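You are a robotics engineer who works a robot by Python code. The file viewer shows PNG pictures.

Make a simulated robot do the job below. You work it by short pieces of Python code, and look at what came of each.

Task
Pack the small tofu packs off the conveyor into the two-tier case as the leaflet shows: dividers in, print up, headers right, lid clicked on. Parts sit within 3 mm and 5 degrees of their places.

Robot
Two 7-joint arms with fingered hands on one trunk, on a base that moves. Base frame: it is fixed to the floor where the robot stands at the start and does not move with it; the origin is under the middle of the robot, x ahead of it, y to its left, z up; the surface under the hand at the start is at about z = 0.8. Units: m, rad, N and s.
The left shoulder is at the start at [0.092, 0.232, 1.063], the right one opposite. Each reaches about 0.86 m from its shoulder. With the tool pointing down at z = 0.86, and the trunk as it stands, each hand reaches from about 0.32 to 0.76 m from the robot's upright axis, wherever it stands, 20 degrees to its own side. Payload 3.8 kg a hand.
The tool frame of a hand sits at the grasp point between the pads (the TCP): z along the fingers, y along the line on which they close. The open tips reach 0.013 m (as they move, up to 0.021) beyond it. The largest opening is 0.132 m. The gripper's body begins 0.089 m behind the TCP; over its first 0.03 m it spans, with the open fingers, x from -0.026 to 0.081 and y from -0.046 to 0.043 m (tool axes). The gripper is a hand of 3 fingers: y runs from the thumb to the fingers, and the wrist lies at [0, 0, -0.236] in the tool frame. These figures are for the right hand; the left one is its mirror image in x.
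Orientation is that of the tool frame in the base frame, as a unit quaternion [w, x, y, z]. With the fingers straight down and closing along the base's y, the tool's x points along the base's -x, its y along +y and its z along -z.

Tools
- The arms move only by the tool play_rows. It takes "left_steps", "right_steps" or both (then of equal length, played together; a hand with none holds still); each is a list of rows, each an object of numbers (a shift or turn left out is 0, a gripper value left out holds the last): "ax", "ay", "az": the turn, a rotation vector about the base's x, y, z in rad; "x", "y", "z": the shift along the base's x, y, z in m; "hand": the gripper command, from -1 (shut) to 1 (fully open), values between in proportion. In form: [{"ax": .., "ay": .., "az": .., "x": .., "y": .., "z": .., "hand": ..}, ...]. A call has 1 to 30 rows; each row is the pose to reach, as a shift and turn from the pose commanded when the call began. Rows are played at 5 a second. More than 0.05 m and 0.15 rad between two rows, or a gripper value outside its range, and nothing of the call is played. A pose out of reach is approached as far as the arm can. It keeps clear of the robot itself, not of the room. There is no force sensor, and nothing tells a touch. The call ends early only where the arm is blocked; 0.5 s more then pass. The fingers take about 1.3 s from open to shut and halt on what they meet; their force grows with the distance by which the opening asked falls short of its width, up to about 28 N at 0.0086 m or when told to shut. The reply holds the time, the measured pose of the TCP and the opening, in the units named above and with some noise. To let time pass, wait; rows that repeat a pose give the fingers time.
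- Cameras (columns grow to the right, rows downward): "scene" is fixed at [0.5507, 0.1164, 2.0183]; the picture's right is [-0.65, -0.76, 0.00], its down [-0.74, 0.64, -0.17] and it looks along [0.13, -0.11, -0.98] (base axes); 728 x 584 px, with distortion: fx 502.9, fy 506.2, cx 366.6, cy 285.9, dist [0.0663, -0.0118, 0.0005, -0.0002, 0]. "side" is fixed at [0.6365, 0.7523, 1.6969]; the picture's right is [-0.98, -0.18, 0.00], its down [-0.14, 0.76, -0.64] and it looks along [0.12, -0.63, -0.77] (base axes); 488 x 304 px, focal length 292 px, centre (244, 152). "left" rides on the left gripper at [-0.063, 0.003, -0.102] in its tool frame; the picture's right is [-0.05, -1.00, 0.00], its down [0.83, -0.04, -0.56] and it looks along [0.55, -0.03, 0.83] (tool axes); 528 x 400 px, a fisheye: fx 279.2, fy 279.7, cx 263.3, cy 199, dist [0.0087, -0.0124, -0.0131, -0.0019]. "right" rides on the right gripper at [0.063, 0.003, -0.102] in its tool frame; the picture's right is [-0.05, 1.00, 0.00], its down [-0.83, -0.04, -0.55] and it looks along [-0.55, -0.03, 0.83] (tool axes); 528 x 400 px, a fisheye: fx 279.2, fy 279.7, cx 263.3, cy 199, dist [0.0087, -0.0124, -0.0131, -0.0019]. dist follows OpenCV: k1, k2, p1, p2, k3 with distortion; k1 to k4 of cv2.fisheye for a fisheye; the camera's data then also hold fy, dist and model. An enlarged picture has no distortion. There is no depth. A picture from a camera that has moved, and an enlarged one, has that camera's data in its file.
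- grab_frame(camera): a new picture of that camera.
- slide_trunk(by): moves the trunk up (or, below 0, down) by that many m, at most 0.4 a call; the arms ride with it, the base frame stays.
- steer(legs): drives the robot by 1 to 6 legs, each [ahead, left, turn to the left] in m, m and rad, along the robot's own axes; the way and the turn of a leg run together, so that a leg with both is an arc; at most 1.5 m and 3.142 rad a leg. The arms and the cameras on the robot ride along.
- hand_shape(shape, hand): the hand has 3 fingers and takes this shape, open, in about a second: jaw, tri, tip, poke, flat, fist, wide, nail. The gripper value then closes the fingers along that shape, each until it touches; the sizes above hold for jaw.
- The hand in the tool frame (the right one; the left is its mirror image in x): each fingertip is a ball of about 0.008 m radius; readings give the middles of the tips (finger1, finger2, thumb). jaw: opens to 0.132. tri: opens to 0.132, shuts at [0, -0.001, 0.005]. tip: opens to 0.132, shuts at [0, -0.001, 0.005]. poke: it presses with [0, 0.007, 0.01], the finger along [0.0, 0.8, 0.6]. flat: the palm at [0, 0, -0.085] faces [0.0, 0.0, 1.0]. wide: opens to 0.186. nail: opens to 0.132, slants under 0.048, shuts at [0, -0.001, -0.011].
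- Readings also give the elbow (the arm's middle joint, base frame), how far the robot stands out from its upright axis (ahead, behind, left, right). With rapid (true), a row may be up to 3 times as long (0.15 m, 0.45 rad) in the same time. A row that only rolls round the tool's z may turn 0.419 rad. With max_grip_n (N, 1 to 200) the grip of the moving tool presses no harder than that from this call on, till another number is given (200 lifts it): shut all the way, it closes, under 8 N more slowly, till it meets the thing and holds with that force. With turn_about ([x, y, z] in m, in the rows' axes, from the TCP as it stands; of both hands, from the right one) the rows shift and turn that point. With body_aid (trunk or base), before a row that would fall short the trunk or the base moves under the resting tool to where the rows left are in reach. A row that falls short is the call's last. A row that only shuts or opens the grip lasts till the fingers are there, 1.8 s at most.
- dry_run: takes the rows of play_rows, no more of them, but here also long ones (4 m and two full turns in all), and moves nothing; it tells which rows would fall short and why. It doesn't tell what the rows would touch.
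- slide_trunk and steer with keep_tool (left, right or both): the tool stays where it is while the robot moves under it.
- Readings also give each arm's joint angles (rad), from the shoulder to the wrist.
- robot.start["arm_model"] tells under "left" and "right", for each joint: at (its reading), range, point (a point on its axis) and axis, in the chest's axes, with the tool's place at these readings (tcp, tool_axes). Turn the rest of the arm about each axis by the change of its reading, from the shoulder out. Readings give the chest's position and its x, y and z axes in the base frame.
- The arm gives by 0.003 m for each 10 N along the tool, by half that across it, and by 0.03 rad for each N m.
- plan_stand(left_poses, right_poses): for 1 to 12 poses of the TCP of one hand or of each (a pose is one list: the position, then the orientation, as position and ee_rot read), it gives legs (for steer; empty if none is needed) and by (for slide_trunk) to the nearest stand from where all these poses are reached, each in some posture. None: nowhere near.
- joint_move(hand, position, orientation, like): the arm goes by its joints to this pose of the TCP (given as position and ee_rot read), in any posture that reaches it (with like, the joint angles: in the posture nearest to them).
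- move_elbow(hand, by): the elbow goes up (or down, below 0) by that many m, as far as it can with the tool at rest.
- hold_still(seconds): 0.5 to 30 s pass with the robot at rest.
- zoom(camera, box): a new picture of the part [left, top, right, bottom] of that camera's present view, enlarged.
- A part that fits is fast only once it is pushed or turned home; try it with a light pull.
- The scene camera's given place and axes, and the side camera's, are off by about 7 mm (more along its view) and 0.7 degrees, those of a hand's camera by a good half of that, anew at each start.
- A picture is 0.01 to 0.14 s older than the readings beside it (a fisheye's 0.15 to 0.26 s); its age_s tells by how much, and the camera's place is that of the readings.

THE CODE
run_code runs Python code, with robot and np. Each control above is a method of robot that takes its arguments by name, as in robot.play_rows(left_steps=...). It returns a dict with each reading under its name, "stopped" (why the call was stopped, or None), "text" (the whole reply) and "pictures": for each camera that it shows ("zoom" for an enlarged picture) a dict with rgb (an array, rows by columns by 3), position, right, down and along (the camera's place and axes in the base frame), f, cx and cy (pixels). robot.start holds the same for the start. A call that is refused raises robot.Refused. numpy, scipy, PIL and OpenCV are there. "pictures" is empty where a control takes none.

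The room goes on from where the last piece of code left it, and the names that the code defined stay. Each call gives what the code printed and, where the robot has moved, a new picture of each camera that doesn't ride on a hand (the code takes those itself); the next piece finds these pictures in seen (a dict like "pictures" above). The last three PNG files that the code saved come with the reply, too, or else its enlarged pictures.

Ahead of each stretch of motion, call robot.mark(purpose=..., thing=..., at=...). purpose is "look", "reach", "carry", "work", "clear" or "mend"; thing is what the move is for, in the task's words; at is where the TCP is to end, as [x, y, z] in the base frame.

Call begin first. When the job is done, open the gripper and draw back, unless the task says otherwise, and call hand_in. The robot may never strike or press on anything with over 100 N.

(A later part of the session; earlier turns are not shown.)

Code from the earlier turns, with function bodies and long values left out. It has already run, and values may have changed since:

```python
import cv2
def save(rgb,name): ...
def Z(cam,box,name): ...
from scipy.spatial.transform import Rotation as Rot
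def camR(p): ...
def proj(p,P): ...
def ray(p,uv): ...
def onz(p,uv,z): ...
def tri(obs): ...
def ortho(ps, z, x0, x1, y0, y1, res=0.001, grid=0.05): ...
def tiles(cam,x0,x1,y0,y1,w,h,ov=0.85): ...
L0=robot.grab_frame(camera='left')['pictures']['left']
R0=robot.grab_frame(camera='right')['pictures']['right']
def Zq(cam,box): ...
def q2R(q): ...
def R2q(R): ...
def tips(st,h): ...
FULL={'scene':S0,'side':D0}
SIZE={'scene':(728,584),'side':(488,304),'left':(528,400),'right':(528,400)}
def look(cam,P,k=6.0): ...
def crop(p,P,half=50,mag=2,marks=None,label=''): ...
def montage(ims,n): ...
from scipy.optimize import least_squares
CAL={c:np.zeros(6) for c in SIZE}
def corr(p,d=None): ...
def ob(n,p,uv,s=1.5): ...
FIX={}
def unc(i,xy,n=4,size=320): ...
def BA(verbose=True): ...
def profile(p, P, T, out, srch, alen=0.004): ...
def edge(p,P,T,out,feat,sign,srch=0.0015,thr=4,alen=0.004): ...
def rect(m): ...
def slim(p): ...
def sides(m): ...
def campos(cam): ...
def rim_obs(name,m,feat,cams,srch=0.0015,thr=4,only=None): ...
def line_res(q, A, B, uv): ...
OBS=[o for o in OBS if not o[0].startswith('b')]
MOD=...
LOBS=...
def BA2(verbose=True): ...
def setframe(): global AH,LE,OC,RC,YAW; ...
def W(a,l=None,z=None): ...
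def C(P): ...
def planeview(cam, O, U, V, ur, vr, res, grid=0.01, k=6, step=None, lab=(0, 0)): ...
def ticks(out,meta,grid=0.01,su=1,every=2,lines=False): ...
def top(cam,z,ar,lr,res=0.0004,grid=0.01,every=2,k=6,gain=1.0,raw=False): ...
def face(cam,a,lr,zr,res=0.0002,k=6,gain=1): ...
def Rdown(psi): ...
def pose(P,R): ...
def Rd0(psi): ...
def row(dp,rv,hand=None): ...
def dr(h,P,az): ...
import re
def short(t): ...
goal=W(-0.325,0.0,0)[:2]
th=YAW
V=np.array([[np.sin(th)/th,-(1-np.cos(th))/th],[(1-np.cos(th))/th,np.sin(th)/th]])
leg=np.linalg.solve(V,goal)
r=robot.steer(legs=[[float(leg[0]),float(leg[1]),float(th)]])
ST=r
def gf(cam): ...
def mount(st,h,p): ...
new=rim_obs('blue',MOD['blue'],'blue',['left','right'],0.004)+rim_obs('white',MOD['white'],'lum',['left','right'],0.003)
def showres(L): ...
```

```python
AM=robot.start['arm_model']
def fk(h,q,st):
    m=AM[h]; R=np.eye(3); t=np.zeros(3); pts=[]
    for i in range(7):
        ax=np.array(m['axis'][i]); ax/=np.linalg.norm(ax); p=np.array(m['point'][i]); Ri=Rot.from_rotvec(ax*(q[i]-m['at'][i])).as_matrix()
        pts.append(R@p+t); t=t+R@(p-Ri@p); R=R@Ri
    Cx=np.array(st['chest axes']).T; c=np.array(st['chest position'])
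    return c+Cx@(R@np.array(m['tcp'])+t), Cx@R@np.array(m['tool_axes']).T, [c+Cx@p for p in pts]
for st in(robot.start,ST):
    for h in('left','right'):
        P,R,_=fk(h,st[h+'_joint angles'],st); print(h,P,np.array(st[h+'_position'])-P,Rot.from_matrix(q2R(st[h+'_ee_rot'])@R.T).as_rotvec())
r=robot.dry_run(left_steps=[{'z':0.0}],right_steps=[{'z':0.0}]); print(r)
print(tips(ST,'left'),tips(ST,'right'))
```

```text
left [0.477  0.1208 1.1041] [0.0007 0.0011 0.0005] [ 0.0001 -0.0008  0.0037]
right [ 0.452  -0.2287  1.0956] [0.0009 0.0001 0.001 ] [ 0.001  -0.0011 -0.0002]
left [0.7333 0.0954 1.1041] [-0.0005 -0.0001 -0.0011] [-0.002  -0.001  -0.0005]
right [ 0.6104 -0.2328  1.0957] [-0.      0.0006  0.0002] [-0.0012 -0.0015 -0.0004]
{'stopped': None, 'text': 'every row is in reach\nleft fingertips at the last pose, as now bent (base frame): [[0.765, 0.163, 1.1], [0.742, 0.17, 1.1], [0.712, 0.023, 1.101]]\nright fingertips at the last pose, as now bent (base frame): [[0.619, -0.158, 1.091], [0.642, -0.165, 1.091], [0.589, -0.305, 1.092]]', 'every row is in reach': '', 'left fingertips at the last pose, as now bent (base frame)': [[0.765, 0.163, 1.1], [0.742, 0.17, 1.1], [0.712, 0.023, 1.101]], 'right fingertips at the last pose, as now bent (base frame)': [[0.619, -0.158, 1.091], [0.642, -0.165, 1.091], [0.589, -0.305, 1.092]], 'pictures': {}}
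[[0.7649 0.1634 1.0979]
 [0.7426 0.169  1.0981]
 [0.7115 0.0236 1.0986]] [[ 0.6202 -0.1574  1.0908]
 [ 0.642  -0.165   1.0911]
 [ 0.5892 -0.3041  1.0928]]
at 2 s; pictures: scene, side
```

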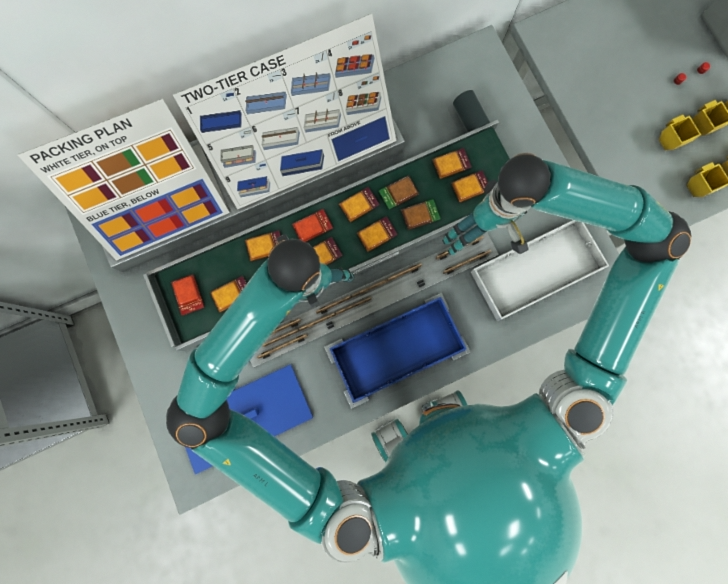

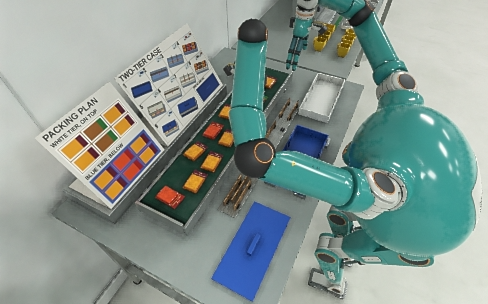

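```python
def orth(R):
    U,_,Vt=np.linalg.svd(R); return U@Vt
def mk(right,along):
    r=np.array(right,float); a=np.array(along,float); return orth(np.array([r,np.cross(a,r),a]))
MNT={'left':(np.array([-0.0635,0.003,-0.1025]),mk([-0.051,-0.9987,0],[0.554,-0.0275,0.832])),'right':(np.array([0.0635,0.003,-0.1025]),mk([-0.051,0.9987,0],[-0.554,-0.0275,0.832]))}
SHOT={}; FKLOG=[]
def handpose(st,h):
    P,R,_=fk(h,st[h+'_joint angles'],st); return P,orth(R)
def sid(st): return round(float(st['t']),2)
STATES={sid(robot.start):robot.start}
def setstate(r):
    global ST; ST=r; STATES[sid(r)]=r
setstate(ST)
def fixpose(p,st):
    h=p['cam']
    if h in MNT:
        P,R=handpose(st,h); p.setdefault('given',(np.array(p['position']),camR(p)))
        p['position']=P+R@MNT[h][0]; p['right'],p['down'],p['along']=MNT[h][1]@R.T; p['shot']=(h,sid(st))
    return p
def Zq(cam,box):
    p=robot.zoom(camera=cam,box=box)['pictures']['zoom']; p['cam']=cam; return fixpose(p,ST)
_GF={}
def gf(cam):
    k=(cam,sid(ST))
    if k not in _GF:
        for kk in [kk for kk in _GF if kk[1]!=sid(ST)]: del _GF[kk]
        p=robot.grab_frame(camera=cam)['pictures'][cam]; p['cam']=cam; _GF[k]=fixpose(p,ST)
    return _GF[k]
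def corr(p,d=None):
    if p.get('done'): return p
    d=CAL[p['cam']]+SHOT.get(p.get('shot'),0) if d is None else d
    R=camR(p); R2=Rot.from_rotvec(d[3:]).as_matrix()@R
    q=dict(p); q['position']=np.array(p['position'])+R.T@d[:3]; q['right'],q['down'],q['along']=R2; q['done']=True; return q
def campos(cam): return corr(FULL[cam] if cam in FULL else gf(cam))['position']
def look(cam,P,k=6.0):
    Wd,H=SIZE[cam]; base=corr(FULL[cam] if cam in FULL else gf(cam))
    u,v=proj(base,P)[0]; w=Wd/k; h=H/k
    if cam not in FULL: w=h=Wd/k
    if not(0<u<Wd and 0<v<H) or (np.array(P)-base['position'])@base['along']<=0: return None
    l=np.clip(u-w/2,0,Wd-w); t=np.clip(v-h/2,0,H-h)
    try: return Zq(cam,[float(l),float(t),float(l+w),float(t+h)])
    except robot.Refused: return None
for o in OBS: fixpose(o[1],robot.start)
for o in LOBS: fixpose(o[2],robot.start)
for o in new: fixpose(o[2],ST)
LOBS+=new
LOBS=[o for o in LOBS if o[2]['cam']!='scene']+rim_obs('blue',MOD['blue'],'blue',['scene'],0.001)+rim_obs('white',MOD['white'],'lum',['scene'],0.001)
SIGT,SIGR=0.0003,0.0007
def BA3(verbose=True):
    cams=list(SIZE); mods=list(MOD)
    shots=sorted({o[2]['shot'] for o in LOBS if 'shot' in o[2]}|{o[1]['shot'] for o in OBS if 'shot' in o[1]})
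    PO=[o for o in OBS if o[0] in FIX]
    pics=[o[2] for o in LOBS]+[o[1] for o in PO]; uv=[o[3] for o in LOBS]+[o[2] for o in PO]
    Rn=np.array([camR(p) for p in pics]); On=np.array([p['position'] for p in pics]); dc=np.array([camR(p)@ray(p,u)[0] for p,u in zip(pics,uv)])
    ci=np.array([cams.index(p['cam']) for p in pics]); si=np.array([shots.index(p['shot']) if 'shot' in p else -1 for p in pics]); nl=len(LOBS); nm=6*len(mods)
    mi=np.array([mods.index(o[0])*4+'FRNL'.index(o[1]) for o in LOBS]); PF=np.array([FIX[o[0]] for o in PO])
    def f(x):
        D=x[:24].reshape(4,6); M=x[24:24+nm].reshape(-1,6); S=np.vstack([x[24+nm:].reshape(-1,6),np.zeros(6)])
        d=D[ci]+S[si]; O=On+np.einsum('nji,nj->ni',Rn,d[:,:3]); dw=np.einsum('nji,nj->ni',Rn,Rot.from_rotvec(-d[:,3:]).apply(dc))
        AB=np.array([sides(m)[k][:2] for m in M for k in 'FRNL'])[mi]; n=np.cross(dw[:nl],AB[:,1]-AB[:,0]); n/=np.linalg.norm(n,axis=1)[:,None]
        r=[((AB[:,0]-O[:nl])*n).sum(1)/0.00025, np.cross(PF-O[nl:],dw[nl:]).ravel()/0.002]
        r.append((D/(np.array([1,1,.55,.55])[:,None]*np.array([.004,.004,.007,.007,.007,.007]))).ravel())
        r.append((S[:-1]/np.array([SIGT]*3+[SIGR]*3)).ravel()); r.append((M[0,4:]-M[1,4:])/0.0002)
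        return np.concatenate(r)
    x0=np.r_[np.concatenate([CAL[c] for c in cams]),np.ravel([MOD[k] for k in mods]),np.ravel([SHOT.get(s,np.zeros(6)) for s in shots])]
    s=least_squares(f,x0,x_scale=0.001,loss='soft_l1',max_nfev=60)
    for i,c in enumerate(cams): CAL[c]=s.x[6*i:6*i+6]
    for i,k in enumerate(mods): MOD[k]=s.x[24+6*i:30+6*i]
    for i,k in enumerate(shots): SHOT[k]=s.x[24+nm+6*i:30+nm+6*i]
    if verbose:
        sd=np.sqrt(np.diag(np.linalg.inv(s.jac.T@s.jac)))
        for c in cams: print(c,CAL[c])
        for i,k in enumerate(mods): print(k,MOD[k],np.degrees(MOD[k][3]),'sd',sd[24+6*i:30+6*i])
        for k in shots: print(k,SHOT[k]*1000)
        print('rms mm',np.sqrt(np.mean(s.fun[:nl]**2))*.25,'max',np.abs(s.fun[:nl]).max()*.25)
BA3(); setframe()
save(np.vstack([top('left',0.830,(0.10,0.18),(-0.2,0.32),0.0004,k=3),top('right',0.830,(0.10,0.18),(-0.2,0.32),0.0004,k=3),top('scene',0.830,(0.10,0.18),(-0.2,0.32),0.0004)]),'a.png')
```

```text
scene [-0.0022  0.0013 -0.0078 -0.0061 -0.0025 -0.0095]
side [ 0.0015  0.0008 -0.0032 -0.0052  0.0012 -0.003 ]
left [ 0.0008 -0.0019  0.0028 -0.0021 -0.0056 -0.0002]
right [ 0.0005  0.0035 -0.0015  0.0048 -0.0024 -0.0004]
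blue [ 0.5529  0.0188  0.8397 -0.2924  0.2912  0.1356] -16.755595937915402 sd [0.0012 0.0013 0.0021 0.0019 0.0007 0.0003]
white [ 0.4696 -0.3675  0.8396 -0.2661  0.2912  0.1356] -15.244776405978854 sd [0.001  0.0011 0.0021 0.0019 0.0007 0.0003]
('left', 0.0) [-0.0941 -0.0537 -0.013  -0.126   0.1298  0.375 ]
('left', 2.3) [ 0.1102  0.026   0.0269  0.063  -0.2465 -0.3835]
('right', 0.0) [-0.0123  0.0338  0.0358  0.1404  0.0289  0.0074]
('right', 2.3) [ 0.0211  0.0009 -0.0446 -0.0389 -0.0969 -0.0216]
rms mm 0.06823901026450531 max 0.36322016624692555
at 2 s; pictures: a.png
```

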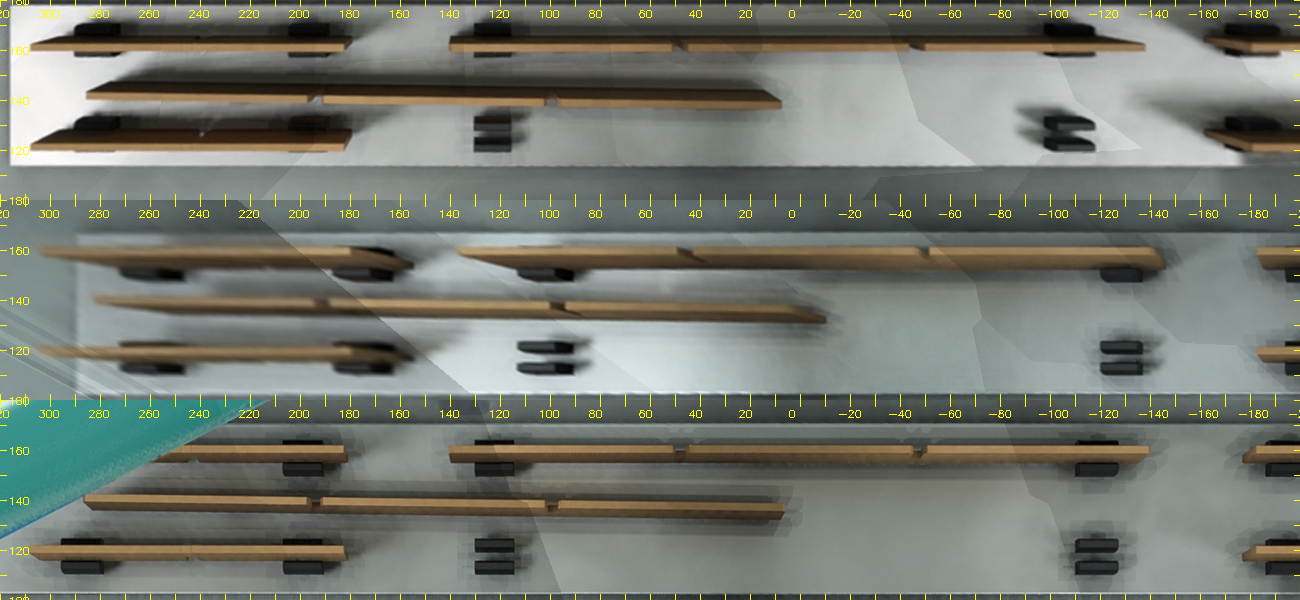

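```python
def addmod(n,a,l,z,dyaw,L,Wd):
    P=W(a,l,z); MOD[n]=np.array([P[0],P[1],z,YAW+dyaw,L,Wd])
addmod('long1',0.1608,0.0,0.8275,0,0.279,0.003); addmod('long2',0.1395,0.1465,0.8275,np.radians(-0.85),0.279,0.003)
addmod('sRF',0.1608,-0.2435,0.8275,0,0.125,0.003); addmod('sRN',0.1208,-0.2435,0.8275,0,0.125,0.003)
addmod('sLF',0.1608,0.2445,0.8275,0,0.125,0.003); addmod('sLN',0.1208,0.2445,0.8275,0,0.125,0.003)
def div_obs(name,cams,srch=0.002,thr=5,k=4):
    out=[]; m=MOD[name]
    for cam in cams:
        o=campos(cam)
        for kk,(A,B,n) in sides(m).items():
            if (o-A)@n>0.001: continue
            T=(B-A)/np.linalg.norm(B-A)
            ts=([.22,.42,.58,.78] if m[4]>0.2 else [.3,.42,.58,.7]) if kk in 'FN' else [.5]
            for t in ts:
                P=A+(B-A)*t; p=look(cam,P,6 if cam in FULL else k)
                if p is None: continue
                e=edge(p,P,T,n,'brown',-1,srch*(1 if kk in 'FN' else 1.5),thr,0.004 if kk in 'FN' else 0.0006)
                if e is not None: out.append((name,kk,slim(p),e[0],e[1]))
    return out
DIVS=['long1','long2','sRF','sRN','sLF','sLN']
new=sum([div_obs(n,['scene','left','right','side']) for n in DIVS],[]); showres(new)
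```

```text
('long1', 'scene', 'F') [0.2 0.2 0.2 0.1]
('long1', 'scene', 'R') [1.1]
('long1', 'scene', 'L') [1.3]
('long1', 'left', 'R') [0.2]
('long1', 'left', 'N') [0.  0.1 0.1 0.2]
('long1', 'left', 'L') [1.2]
('long1', 'right', 'F') [-0.2 -0.3 -0.2 -0.2]
('long1', 'right', 'L') [0.2]
('long1', 'side', 'F') [0.1 0. ]
('long1', 'side', 'R') [0.]
('long2', 'scene', 'F') [-0.  -0.   0.1  0.2]
('long2', 'scene', 'R') [1.1]
('long2', 'scene', 'L') [1.2]
('long2', 'left', 'R') [0.4]
('long2', 'left', 'N') [0.2 0.3 0.4 0.3]
('long2', 'left', 'L') [0.7]
('long2', 'right', 'F') [-0.1  0.  -0.1  0. ]
('long2', 'right', 'L') [0.3]
('long2', 'side', 'F') [0.1]
('sRF', 'scene', 'R') [3.1]
('sRF', 'left', 'R') [1.9]
('sRF', 'left', 'N') [0.8 0.4 0.3 0.1]
('sRF', 'right', 'F') [-0.1 -0.1 -0.1 -0.1]
('sRF', 'right', 'R') [2.5]
('sRF', 'right', 'L') [-1.2]
('sRF', 'side', 'F') [-0.  -0.1 -0.1 -0.2]
('sRF', 'side', 'R') [1.8]
('sRN', 'scene', 'F') [-0.2 -0.3 -0.2 -0.2]
('sRN', 'scene', 'R') [3.2]
('sRN', 'left', 'R') [2.3]
('sRN', 'left', 'N') [0.7 0.6 0.6 0.5]
('sRN', 'right', 'F') [-0.3 -0.4 -0.3 -0.4]
('sRN', 'right', 'R') [2.5]
('sRN', 'right', 'L') [-1.3]
('sRN', 'side', 'F') [-0.2 -0.3 -0.3 -0.4]
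('sRN', 'side', 'R') [1.8]
('sLF', 'scene', 'F') [-2.   0.3  0.3]
('sLF', 'left', 'N') [0.1 0.  0.  0.1]
('sLF', 'left', 'L') [1.9]
('sLF', 'right', 'F') [-0.2 -0.1  0.1  0.2]
('sLF', 'side', 'F') [0.3 0.3 0.3 0.2]
('sLF', 'side', 'R') [-0.8]
('sLN', 'scene', 'F') [ 0.  0.  0. -0.]
('sLN', 'scene', 'L') [2.2]
('sLN', 'left', 'N') [0.2 0.2 0.2 0.2]
('sLN', 'left', 'L') [2.]
('sLN', 'right', 'F') [ 0.3  0.4 -0.2 -0.2]
('sLN', 'side', 'F') [0.1 0.1 0.1 0. ]
('sLN', 'side', 'R') [-0.7]
at 2 s; pictures: 1081_zoom.png, 1082_zoom.png, 1083_zoom.png
```

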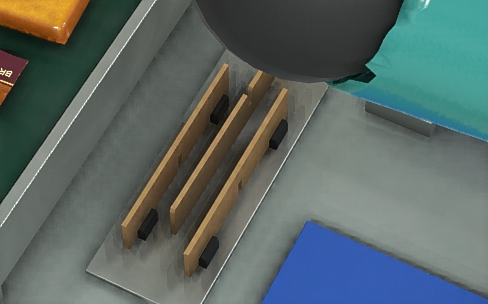

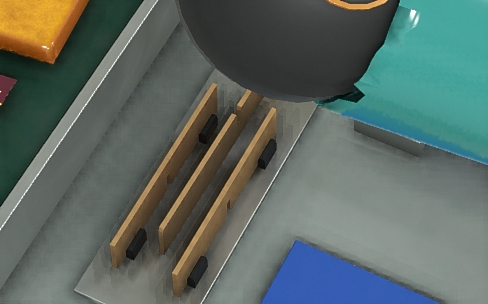

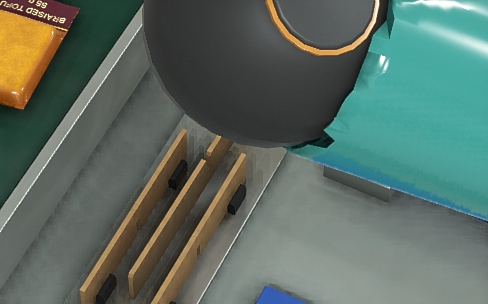

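```python
LOBS+=[o for o in new if abs(line_res(corr(o[2]),*sides(MOD[o[0]])[o[1]][:2],o[3]))<(0.001 if o[1] in 'FN' else 0.004)]
def BA3(verbose=True):
    cams=list(SIZE); mods=[k for k in MOD if any(o[0]==k for o in LOBS)]
    shots=sorted({o[2]['shot'] for o in LOBS if 'shot' in o[2]})
    PO=[o for o in OBS if o[0] in FIX]
    pics=[o[2] for o in LOBS]+[o[1] for o in PO]; uv=[o[3] for o in LOBS]+[o[2] for o in PO]
    Rn=np.array([camR(p) for p in pics]); On=np.array([p['position'] for p in pics]); dc=np.array([camR(p)@ray(p,u)[0] for p,u in zip(pics,uv)])
    ci=np.array([cams.index(p['cam']) for p in pics]); si=np.array([shots.index(p['shot']) if 'shot' in p else -1 for p in pics]); nl=len(LOBS); nm=6*len(mods)
    mi=np.array([mods.index(o[0]) for o in LOBS]); ki=np.array(['FRNL'.index(o[1]) for o in LOBS]); PF=np.array([FIX[o[0]] for o in PO])
    M0=np.array([MOD[k] for k in mods]); dv=[i for i,k in enumerate(mods) if k in DIVS]
    sg=np.array([SHOTSIG.get(s,[SIGT]*3+[SIGR]*3) for s in shots])
    def f(x):
        D=x[:24].reshape(4,6); M=x[24:24+nm].reshape(-1,6); S=np.vstack([x[24+nm:].reshape(-1,6),np.zeros(6)])
        d=D[ci]+S[si]; O=On+np.einsum('nji,nj->ni',Rn,d[:,:3]); dw=np.einsum('nji,nj->ni',Rn,Rot.from_rotvec(-d[:,3:]).apply(dc))
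        m=M[mi]; ang=m[:,3]-ki*np.pi/2; nn=np.c_[np.cos(ang),np.sin(ang),0*ang]; T=np.c_[np.sin(ang),-np.cos(ang),0*ang]
        A=m[:,:3]+nn*np.where(ki%2==0,m[:,5],m[:,4])[:,None]/2
        n=np.cross(dw[:nl],T); n/=np.linalg.norm(n,axis=1)[:,None]
        r=[((A-O[:nl])*n).sum(1)/0.00025, np.cross(PF-O[nl:],dw[nl:]).ravel()/0.002]
        r.append((D/(np.array([1,1,.55,.55])[:,None]*np.array([.004,.004,.007,.007,.007,.007]))).ravel())
        r.append((S[:-1]/sg).ravel()); r.append((M[0,4:]-M[1,4:])/0.0002); r.append((M-M0).ravel()/0.02)
        r.append((M[dv,5]-0.003)/0.0002); r.append((M[dv,2]-M[dv,2].mean())/0.0002)
        return np.concatenate(r)
    x0=np.r_[np.concatenate([CAL[c] for c in cams]),M0.ravel(),np.ravel([SHOT.get(s,np.zeros(6)) for s in shots])]
    s=least_squares(f,x0,x_scale=0.001,loss='soft_l1',max_nfev=60)
    for i,c in enumerate(cams): CAL[c]=s.x[6*i:6*i+6]
    for i,k in enumerate(mods): MOD[k]=s.x[24+6*i:30+6*i]
    for i,k in enumerate(shots): SHOT[k]=s.x[24+nm+6*i:30+nm+6*i]
    setframe()
    if verbose:
        sd=np.sqrt(np.diag(np.linalg.inv(s.jac.T@s.jac)))
        for i,c in enumerate(cams): print(c,CAL[c]*1000,'sd',np.round(sd[6*i:6*i+6]*1000,1))
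        print('blue',MOD['blue'],np.degrees(YAW),'sd',sd[24:30])
        for k in mods[1:]: print(k,C(MOD[k][:3]),round(np.degrees(MOD[k][3]-YAW),2),MOD[k][4:])
        for k in shots[-6:]: print(k,np.round(SHOT[k]*1000,1))
        print('rms mm',np.sqrt(np.mean(s.fun[:nl]**2))*.25,'max',np.abs(s.fun[:nl]).max()*.25)
SHOTSIG={}
BA3()
# ---- motion helpers. A pose is [x,y,z (base), yaw of tool y from base x, tilt x, tilt y (base), opening]
def P7(a,l,z,psi,w,tilt=(0,0)):
    t=tilt[0]*AH+tilt[1]*LE; return np.r_[W(a,l,z),YAW+psi,t[0],t[1],w]
def R7(p): return Rot.from_rotvec([p[4],p[5],0]).as_matrix()@Rd0(p[3])
CMD={}
for h in('left','right'):
    P,R=handpose(ST,h); CMD[h]=np.r_[P,np.arctan2(R[1,1],R[0,1]),0,0,0.132]
def hv(w): return float(np.clip(2*w/0.132-1,-1,1))
def spline(pts,blend):
    # polyline with rounded corners, dense
    pts=[np.array(p,float) for p in pts]; out=[pts[0]]
    def dist(a,b): return max(np.linalg.norm((a-b)[:3]),1e-9)
    def seg(a,b): 
        for t in np.linspace(0,1,60)[1:]: out.append(a+(b-a)*t)
    cur=pts[0]
    for i in range(1,len(pts)-1):
        b=blend[i-1] if hasattr(blend,'__len__') else blend
        A=pts[i]+(pts[i-1]-pts[i])*min(0.5 if i>1 else 0.9,b/dist(pts[i-1],pts[i])); B=pts[i]+(pts[i+1]-pts[i])*min(0.5 if i<len(pts)-2 else 0.9,b/dist(pts[i+1],pts[i]))
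        seg(cur,A)
        for t in np.linspace(0,1,30)[1:]: out.append((1-t)**2*A+2*t*(1-t)*pts[i]+t*t*B)
        cur=B
    seg(cur,pts[-1]); return np.array(out)
def timed(D,v,w=0.135,n=None,ease=(1,1)):
    d=np.diff(D,axis=0); c=np.maximum.reduce([np.linalg.norm(d[:,:3],axis=1)/v,np.linalg.norm(d[:,3:6],axis=1)/w,np.abs(d[:,6])/0.02])+1e-9
    s=np.r_[0,np.cumsum(c)]; N=n or max(1,int(np.ceil(s[-1]+0.5*(ease[0]+ease[1]))))
    wts=np.ones(N)
    if N>=3:
        if ease[0]: wts[0]=0.5
        if ease[1]: wts[-1]=0.5
    u=np.cumsum(wts)/wts.sum()*s[-1]
    return np.array([np.interp(u,s,D[:,k]) for k in range(7)]).T
def plan(h,wps,v=0.04,blend=0.03,n=None,start=None,ease=(1,1)):
    return timed(spline([CMD[h] if start is None else start]+list(wps),blend),v,n=n,ease=ease)
def torows(h,Q):
    c=CMD[h]; R0=R7(c); out=[]
    for q in Q:
        rv=Rot.from_matrix(R7(q)@R0.T).as_rotvec(); dz=q[3]-c[3]; a=np.linalg.norm(rv)
        if abs(dz)>2.5 and rv[2]*dz<0: rv=rv/a*(a-2*np.pi)
        out.append(row(q[:3]-c[:3],rv,hv(q[6])))
    return out
def pad(Q,n): return np.vstack([Q]+[Q[-1:]]*(n-len(Q)))
def dry(**Qs):
    n=max(len(q) for q in Qs.values()); kw={}
    for h,q in Qs.items():
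        q=pad(q,n)
        if n>30: q=q[np.round(np.linspace(0,n-1,30)).astype(int)]
        kw[h+'_steps']=torows(h,q)
    t=robot.dry_run(**kw)['text']; return 'ok' if t.startswith('every row') else t
def report(h):
    P,R=handpose(ST,h); c=CMD[h]; e=RC.T@Rot.from_matrix(R@R7(c).T).as_rotvec()
    print(h,'t',ST['t'],'fk',C(P),'psi %.2f'%np.degrees(c[3]-YAW),'fk-cmd',np.round((P-c[:3])@RC*1000,1),np.round(e*1000,1),'read-fk',np.round((np.array(ST[h+'_position'])-P)@RC*1000,1),np.round(RC.T@Rot.from_matrix(q2R(ST[h+'_ee_rot'])@R.T).as_rotvec()*1000,1),'w',ST[h+'_gripper_width'],'q',ST[h+'_joint angles'])
def play(grip=None,quiet=False,**Qs):
    n=max(len(q) for q in Qs.values()); Qs={h:pad(np.atleast_2d(q),n) for h,q in Qs.items()}
    for i in range(0,n,30):
        kw={h+'_steps':torows(h,q[i:i+30]) for h,q in Qs.items()}
        if grip: kw['max_grip_n']=grip
        r=robot.play_rows(**kw); setstate(r)
        for h,q in Qs.items(): CMD[h]=q[i:i+30][-1].copy()
        if r['stopped']: print('STOPPED',r['stopped']); print(r['text']); raise RuntimeError('stopped')
    if not quiet:
        for h in Qs: report(h)
    return r
def mark(purpose,thing,p): robot.mark(purpose=purpose,thing=thing,at=[float(v) for v in p[:3]])
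def nopic(): save(np.zeros((8,8,3),np.uint8),'none.png')
m=C(MOD['long2'][:3]); dy=MOD['long2'][3]-YAW
pre=P7(m[0]-dy*(0.155-m[1]),0.155,0.875,np.pi+dy,0.018)
Q=plan('left',[pre]); print(len(Q),dry(left=Q))
Q2=np.vstack([Q[-1:],[P7(0.139,0.155,0.82,np.pi,0.018),P7(0.139,0.155,0.88,np.pi,0.018),P7(0,0.01,0.88,np.pi,0.018),P7(0,0.01,0.83,np.pi,0.018)]]); print(dry(left=Q2))
nopic()
```

```text
scene [-4.3195  0.0422 -7.8478 -4.6288 -4.0217 -8.681 ] sd [2.3 2.8 3.1 2.5 1.9 1.7]
side [ 2.1214  1.6523 -1.2391 -6.161   1.2021 -2.3777] sd [2.1 1.6 3.5 1.6 1.6 1.9]
left [ 0.8969 -1.4087  2.0273 -1.4889 -4.7548  0.8296] sd [1.4 1.3 1.9 1.6 1.6 1.6]
right [-0.069   3.6202 -2.1616  4.6859 -4.0098 -0.5282] sd [1.1 1.4 1.6 1.6 1.2 1.5]
blue [ 0.5527  0.0192  0.8405 -0.2918  0.2911  0.1355] -16.71668109027228 sd [0.001  0.0012 0.0017 0.0017 0.0006 0.0003]
white [ 0.0316 -0.3941  0.8401] 1.51 [0.291  0.1355]
long1 [0.1608 0.0001 0.8278] -0.01 [0.281 0.003]
long2 [0.1394 0.1466 0.8281] -0.81 [0.2809 0.0031]
sRF [ 0.1606 -0.2459  0.828 ] -0.25 [0.1265 0.0031]
sRN [ 0.1204 -0.2459  0.8281] -0.1 [0.1265 0.0031]
sLF [0.1609 0.2457 0.828 ] 0.09 [0.1273 0.003 ]
sLN [0.1208 0.2456 0.8281] -0.2 [0.1273 0.003 ]
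('left', 0.0) [-0.1 -0.   0.  -0.1  0.1  0.5]
('left', 2.3) [ 0.1  0.  -0.   0.  -0.2 -0.5]
('right', 0.0) [0.  0.  0.1 0.2 0.  0.1]
('right', 2.3) [-0.   0.  -0.1 -0.1 -0.1 -0.1]
rms mm 0.0877450430766977 max 0.40235628605045676
13 ok
ok
at 2 s; pictures: scene, side, none.png
```

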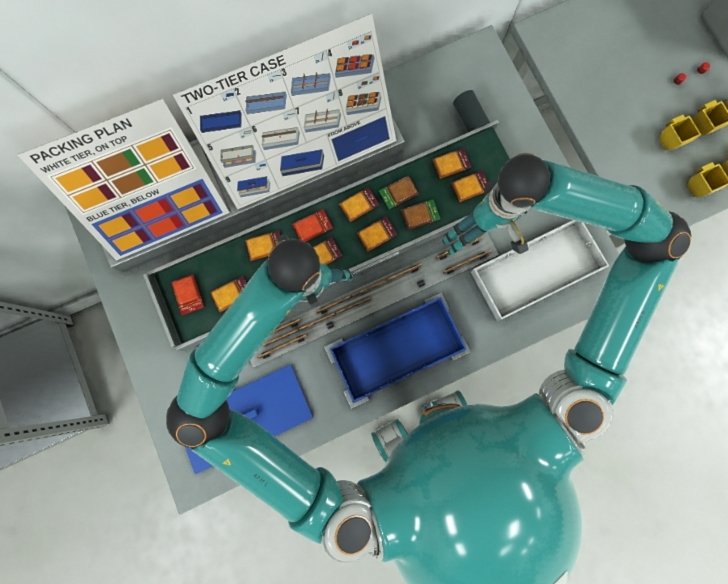

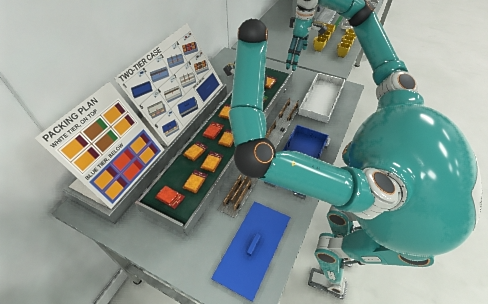

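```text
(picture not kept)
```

```python
mark('reach','long divider',pre)
play(left=Q)
save(np.hstack([gf('left')['rgb'],gf('right')['rgb']]),'a.png')
p=look('right',handpose(ST,'left')[0]+[0,0,0.03],3); save(p['rgb'],'b.png')
print(ST['left_fingertips'],ST['chest position'],ST['left_elbow'])
```

```text
left t 5.4 fk [0.139  0.1557 0.8755] psi 179.19 fk-cmd [-0.5  0.7  0.5] [1.6 1.3 2.2] read-fk [-1.2  0.5  0.4] [ 2.4  0.7 -1.7] w 0.0208 q [2.288, 1.22, -1.621, 2.002, -1.3, 1.386, 1.206]
[[-0.0117, 0.0166, 0.0044], [0.0122, 0.0165, 0.004], [0.0, -0.0144, 0.0016]] [0.2856, 0.1008, 1.0483] [0.6825, 0.4192, 1.1585]
at 5 s; pictures: scene, side, a.png, b.png
```

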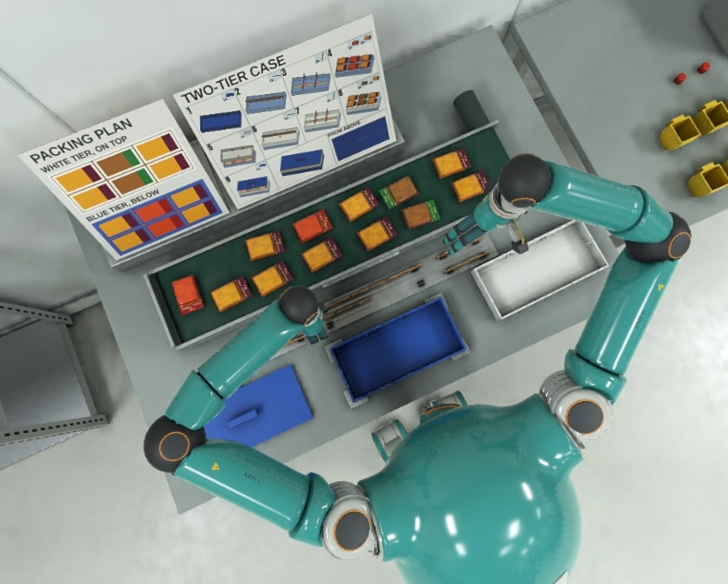

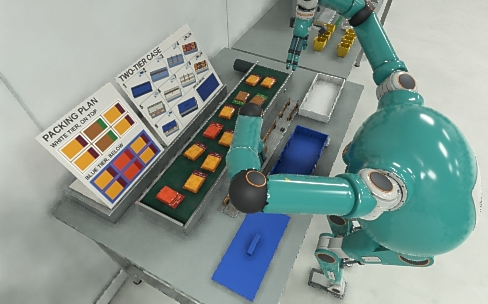

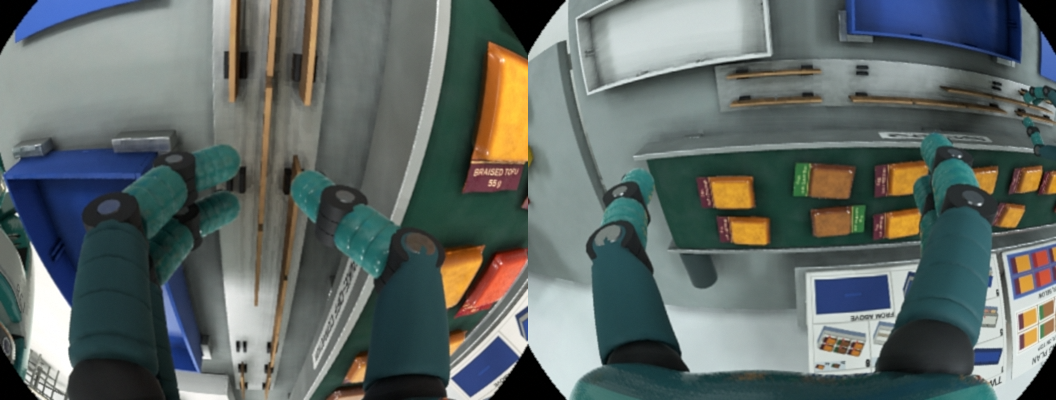

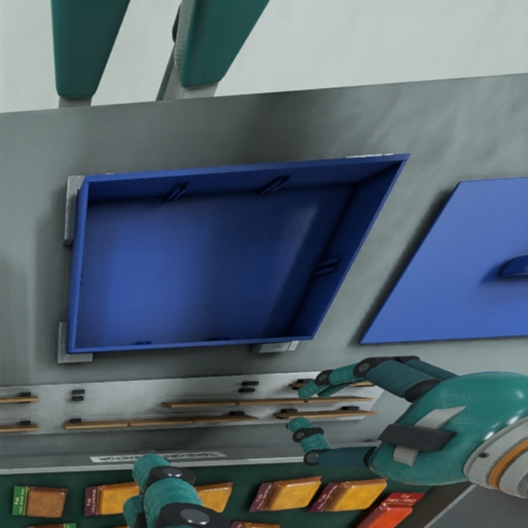

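```python
def toolview(h,x,yr=(-0.08,0.08),zr=(-0.075,0.03),res=0.00025,cam=None,k=2.5):
    P,R=handpose(ST,h); cam=cam or h
    ps=[gf(cam)] if cam==h else cam
    o,m=planeview(ps,P+R[:,0]*x,R[:,1],-R[:,2],yr,(-zr[1],-zr[0]),res) if cam==h else planeview(cam,P+R[:,0]*x,R[:,1],-R[:,2],yr,(-zr[1],-zr[0]),res,k=k)
    o=ticks(o,m,0.01,1,1)
    for t in ST[h+'_fingertips']:
        if abs(t[0]-x)<0.005: cv2.circle(o,(int((t[1]-yr[0])/res),int((t[2]-zr[0])/res)),int(0.008/res),(255,0,0),1)
    return o
save(np.vstack([np.hstack([toolview('left',0),toolview('left',-0.012)]),np.hstack([toolview('left',0,cam='right',k=6),toolview('left',0.012,cam='right',k=6)])]),'a.png')
new=rim_obs('blue',MOD['blue'],'blue',['left'],0.003)+sum([div_obs(n,['left'],0.002) for n in DIVS],[]); showres(new)
save(np.vstack([top('left',0.828,(0.10,0.23),(-0.05,0.26),0.00025,k=3),top('scene',0.88,(0.17,0.24),(-0.15,0.16),0.00025),top('right',0.88,(0.17,0.24),(-0.15,0.16),0.00025)]),'b.png')
```

```text
Traceback (most recent call last):
  File "code27", line 10, in <module>
    save(np.vstack([np.hstack([toolview('left',0),toolview('left',-0.012)]),np.hstack([toolview('left',0,cam='right',k=6),toolview('left',0.012,cam='right',k=6)])]),'a.png')
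                               ~~~~~~~~^^^^^^^^^^
  File "code27", line 5, in toolview
    o,m=planeview(ps,P+R[:,0]*x,R[:,1],-R[:,2],yr,(-zr[1],-zr[0]),res) if cam==h else planeview(cam,P+R[:,0]*x,R[:,1],-R[:,2],yr,(-zr[1],-zr[0]),res,k=k)
        ~~~~~~~~~^^^^^^^^^^^^^^^^^^^^^^^^^^^^^^^^^^^^^^^^^^^^^^^^^^^^^
  File "code15", line 14, in planeview
    step=step or (0.12 if cam in FULL else 0.05)
                          ^^^^^^^^^^^
TypeError: unhashable type: 'list'
at 5 s; pictures: none, as the robot has not moved
```

```python
def toolview(h,x,yr=(-0.08,0.08),zr=(-0.075,0.03),res=0.00025,cam=None,k=2.5):
    P,R=handpose(ST,h); cam=cam or h
    o,m=planeview([gf(cam)] if cam==h else cam,P+R[:,0]*x,R[:,1],-R[:,2],yr,(-zr[1],-zr[0]),res,k=k,step=0.05)
    o=ticks(o,m,0.01,1,1)
    for t in ST[h+'_fingertips']:
        if abs(t[0]-x)<0.005: cv2.circle(o,(int((t[1]-yr[0])/res),int((t[2]-zr[0])/res)),int(0.008/res),(255,0,0),1)
    return o
save(np.vstack([np.hstack([toolview('left',0),toolview('left',-0.012)]),np.hstack([toolview('left',0,cam='right',k=6),toolview('left',0.012,cam='right',k=6)])]),'a.png')
new=rim_obs('blue',MOD['blue'],'blue',['left'],0.003)+sum([div_obs(n,['left'],0.002) for n in DIVS],[]); showres(new)
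save(np.vstack([top('left',0.828,(0.10,0.23),(-0.05,0.26),0.00025,k=3),top('scene',0.88,(0.17,0.24),(-0.15,0.16),0.00025),top('right',0.88,(0.17,0.24),(-0.15,0.16),0.00025)]),'b.png')
```

```text
('blue', 'left', 'R') [1.5]
('blue', 'left', 'N') [-1.  -0.9 -0.6 -0.7]
('sLN', 'left', 'N') [-2.  -1.9]
at 5 s; pictures: a.png, b.png
```

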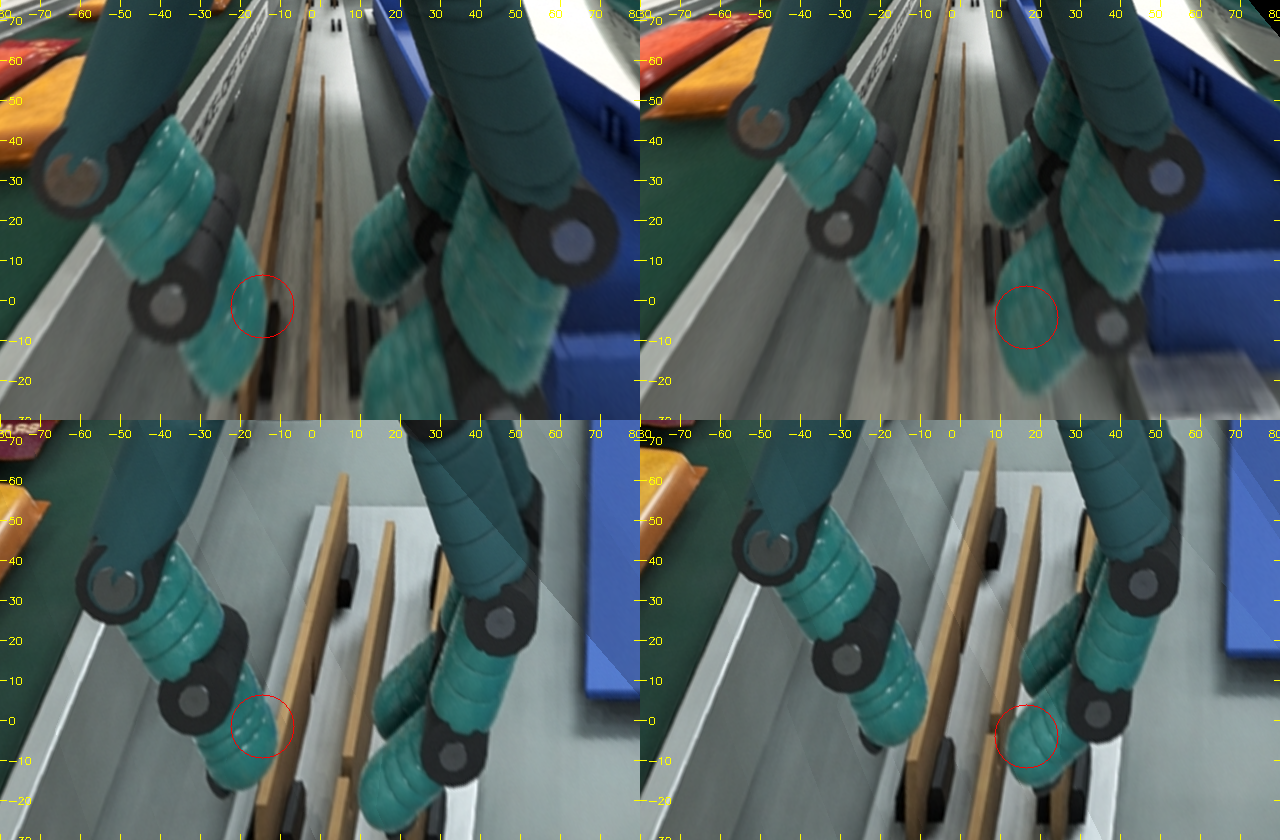

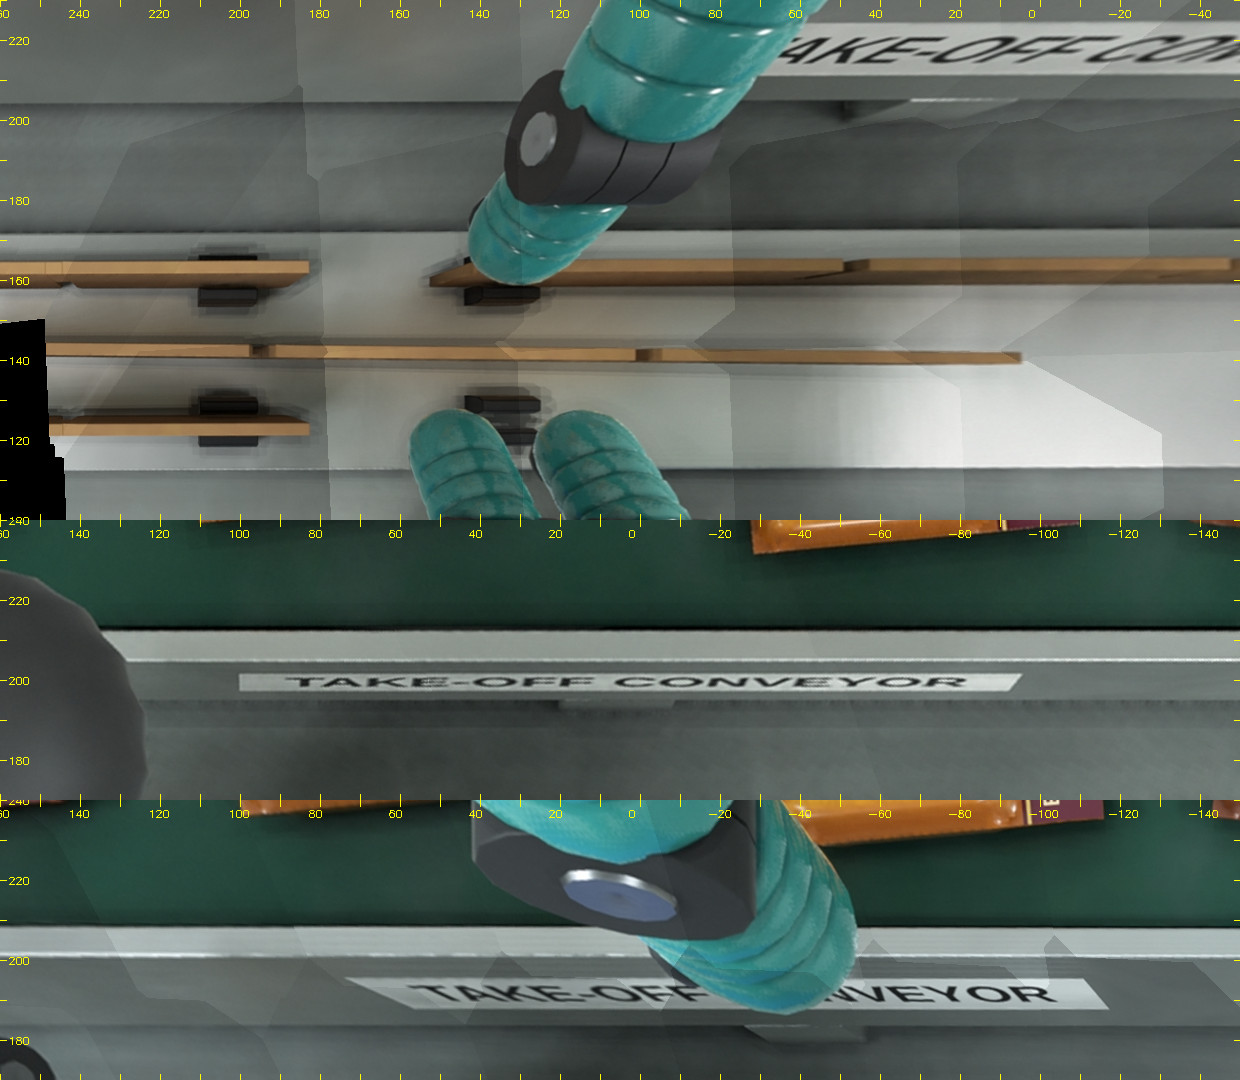

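```python
old=gf('left'); _GF.clear()
r=robot.grab_frame(camera='left'); print({k:v for k,v in r.items() if k!='pictures'}, r['pictures']['left']['age_s'], old['age_s'])
p=gf('left'); print(p['given'][0]-old['given'][0], p['given'][0]-p['position'], np.abs(p['rgb'].astype(int)-old['rgb']).mean())
print(robot.dry_run(left_steps=[{'z':0.0}])['text']); P,R=handpose(ST,'left'); print(P+np.array(ST['left_fingertips'])@R.T)
z=look('left',P,3); q=corr(z); im=z['rgb'].copy()
for t in P+np.array(ST['left_fingertips'])@R.T:
    u,v=proj(q,t)[0]; cv2.circle(im,(int(u),int(v)),int(0.008*q['f']/((t-q['position'])@q['along'])),(255,0,0),1)
z=look('right',P,6); q=corr(z); im2=z['rgb'].copy()
for t in P+np.array(ST['left_fingertips'])@R.T:
    u,v=proj(q,t)[0]; cv2.circle(im2,(int(u),int(v)),int(0.008*q['f']/((t-q['position'])@q['along'])),(255,0,0),1)
save(np.hstack([im,im2]),'a.png')
```

```text
{'stopped': None, 'text': 'taken', 'taken': ''} 0.209 0.209
[0. 0. 0.] [-0.0003  0.0002  0.0015] 12.940650252525252
every row is in reach
left fingertips at the last pose, as now bent (base frame): [[0.719, 0.144, 0.871], [0.712, 0.121, 0.871], [0.745, 0.123, 0.873]]
[[0.7182 0.1445 0.8712]
 [0.7112 0.1217 0.8715]
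 [0.7443 0.1241 0.8739]]
at 5 s; pictures: scene, side, a.png
```

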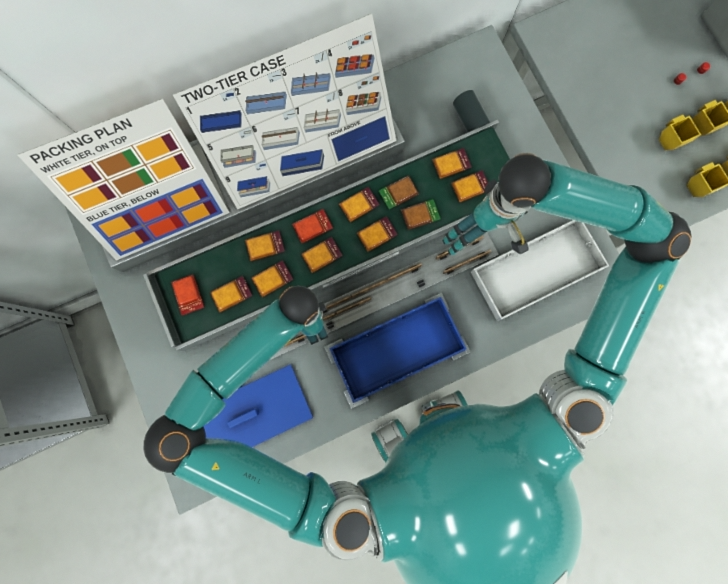

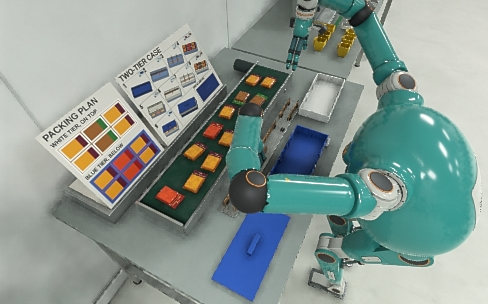

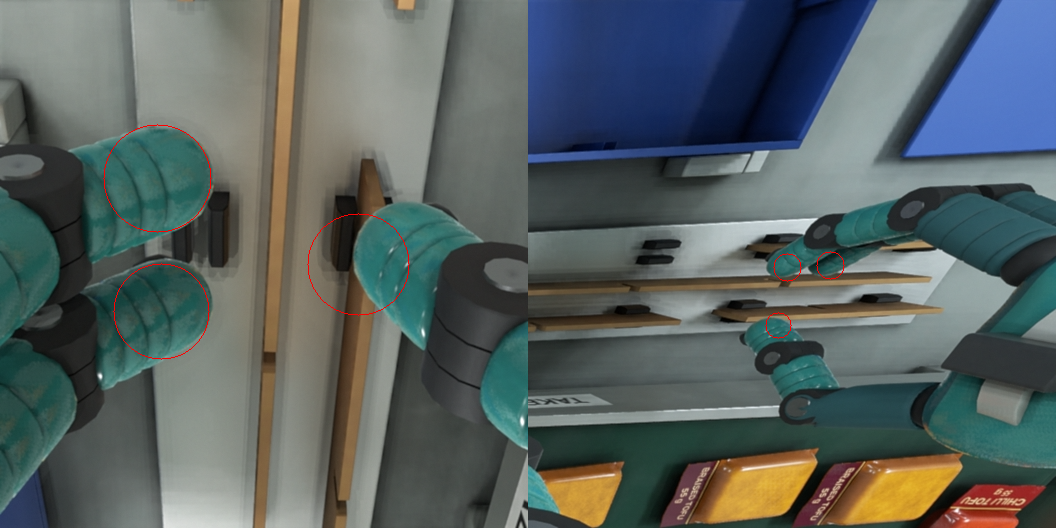

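```python
setstate(robot.hold_still(seconds=0.5)); report('left'); print(ST['left_fingertips'])
def tipview(h,cam,k):
    P,R=handpose(ST,h); z=look(cam,P,k); q=corr(z); im=z['rgb'].copy()
    for t in P+np.array(ST[h+'_fingertips'])@R.T:
        u,v=proj(q,t)[0]; cv2.circle(im,(int(u),int(v)),int(0.008*q['f']/((t-q['position'])@q['along'])),(255,0,0),1)
    return im
save(np.hstack([tipview('left','left',3),tipview('left','right',6)]),'a.png')
new=rim_obs('blue',MOD['blue'],'blue',['left'],0.003)+sum([div_obs(n,['left'],0.003) for n in DIVS],[]); showres(new)
save(top('left',0.828,(0.10,0.23),(-0.05,0.26),0.00025,k=3),'b.png')
```

```text
left t 5.9 fk [0.1391 0.1559 0.8763] psi 179.19 fk-cmd [-0.4  0.9  1.3] [ 3.2  0.  -0.3] read-fk [-1.3  0.4 -0. ] [ 0.8  2.  -0.4] w 0.0179 q [2.29, 1.22, -1.621, 2.002, -1.3, 1.388, 1.204]
[[-0.0123, 0.0168, 0.0048], [0.0122, 0.015, 0.0054], [-0.0001, -0.0164, 0.0028]]
('blue', 'left', 'R') [1.8]
('blue', 'left', 'N') [0.1 0.2 0.4 0.3]
('long2', 'left', 'F') [3.1 3.1 3. ]
('long2', 'left', 'N') [-2.8 -3.  -3.1 -3.1]
('sRF', 'left', 'F') [3.1 3.3 3.  3.1]
('sRN', 'left', 'N') [-2.6 -2.4 -2.2 -2.2]
('sLN', 'left', 'N') [-2.8 -2.7]
at 6 s; pictures: scene, side, a.png, b.png
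```

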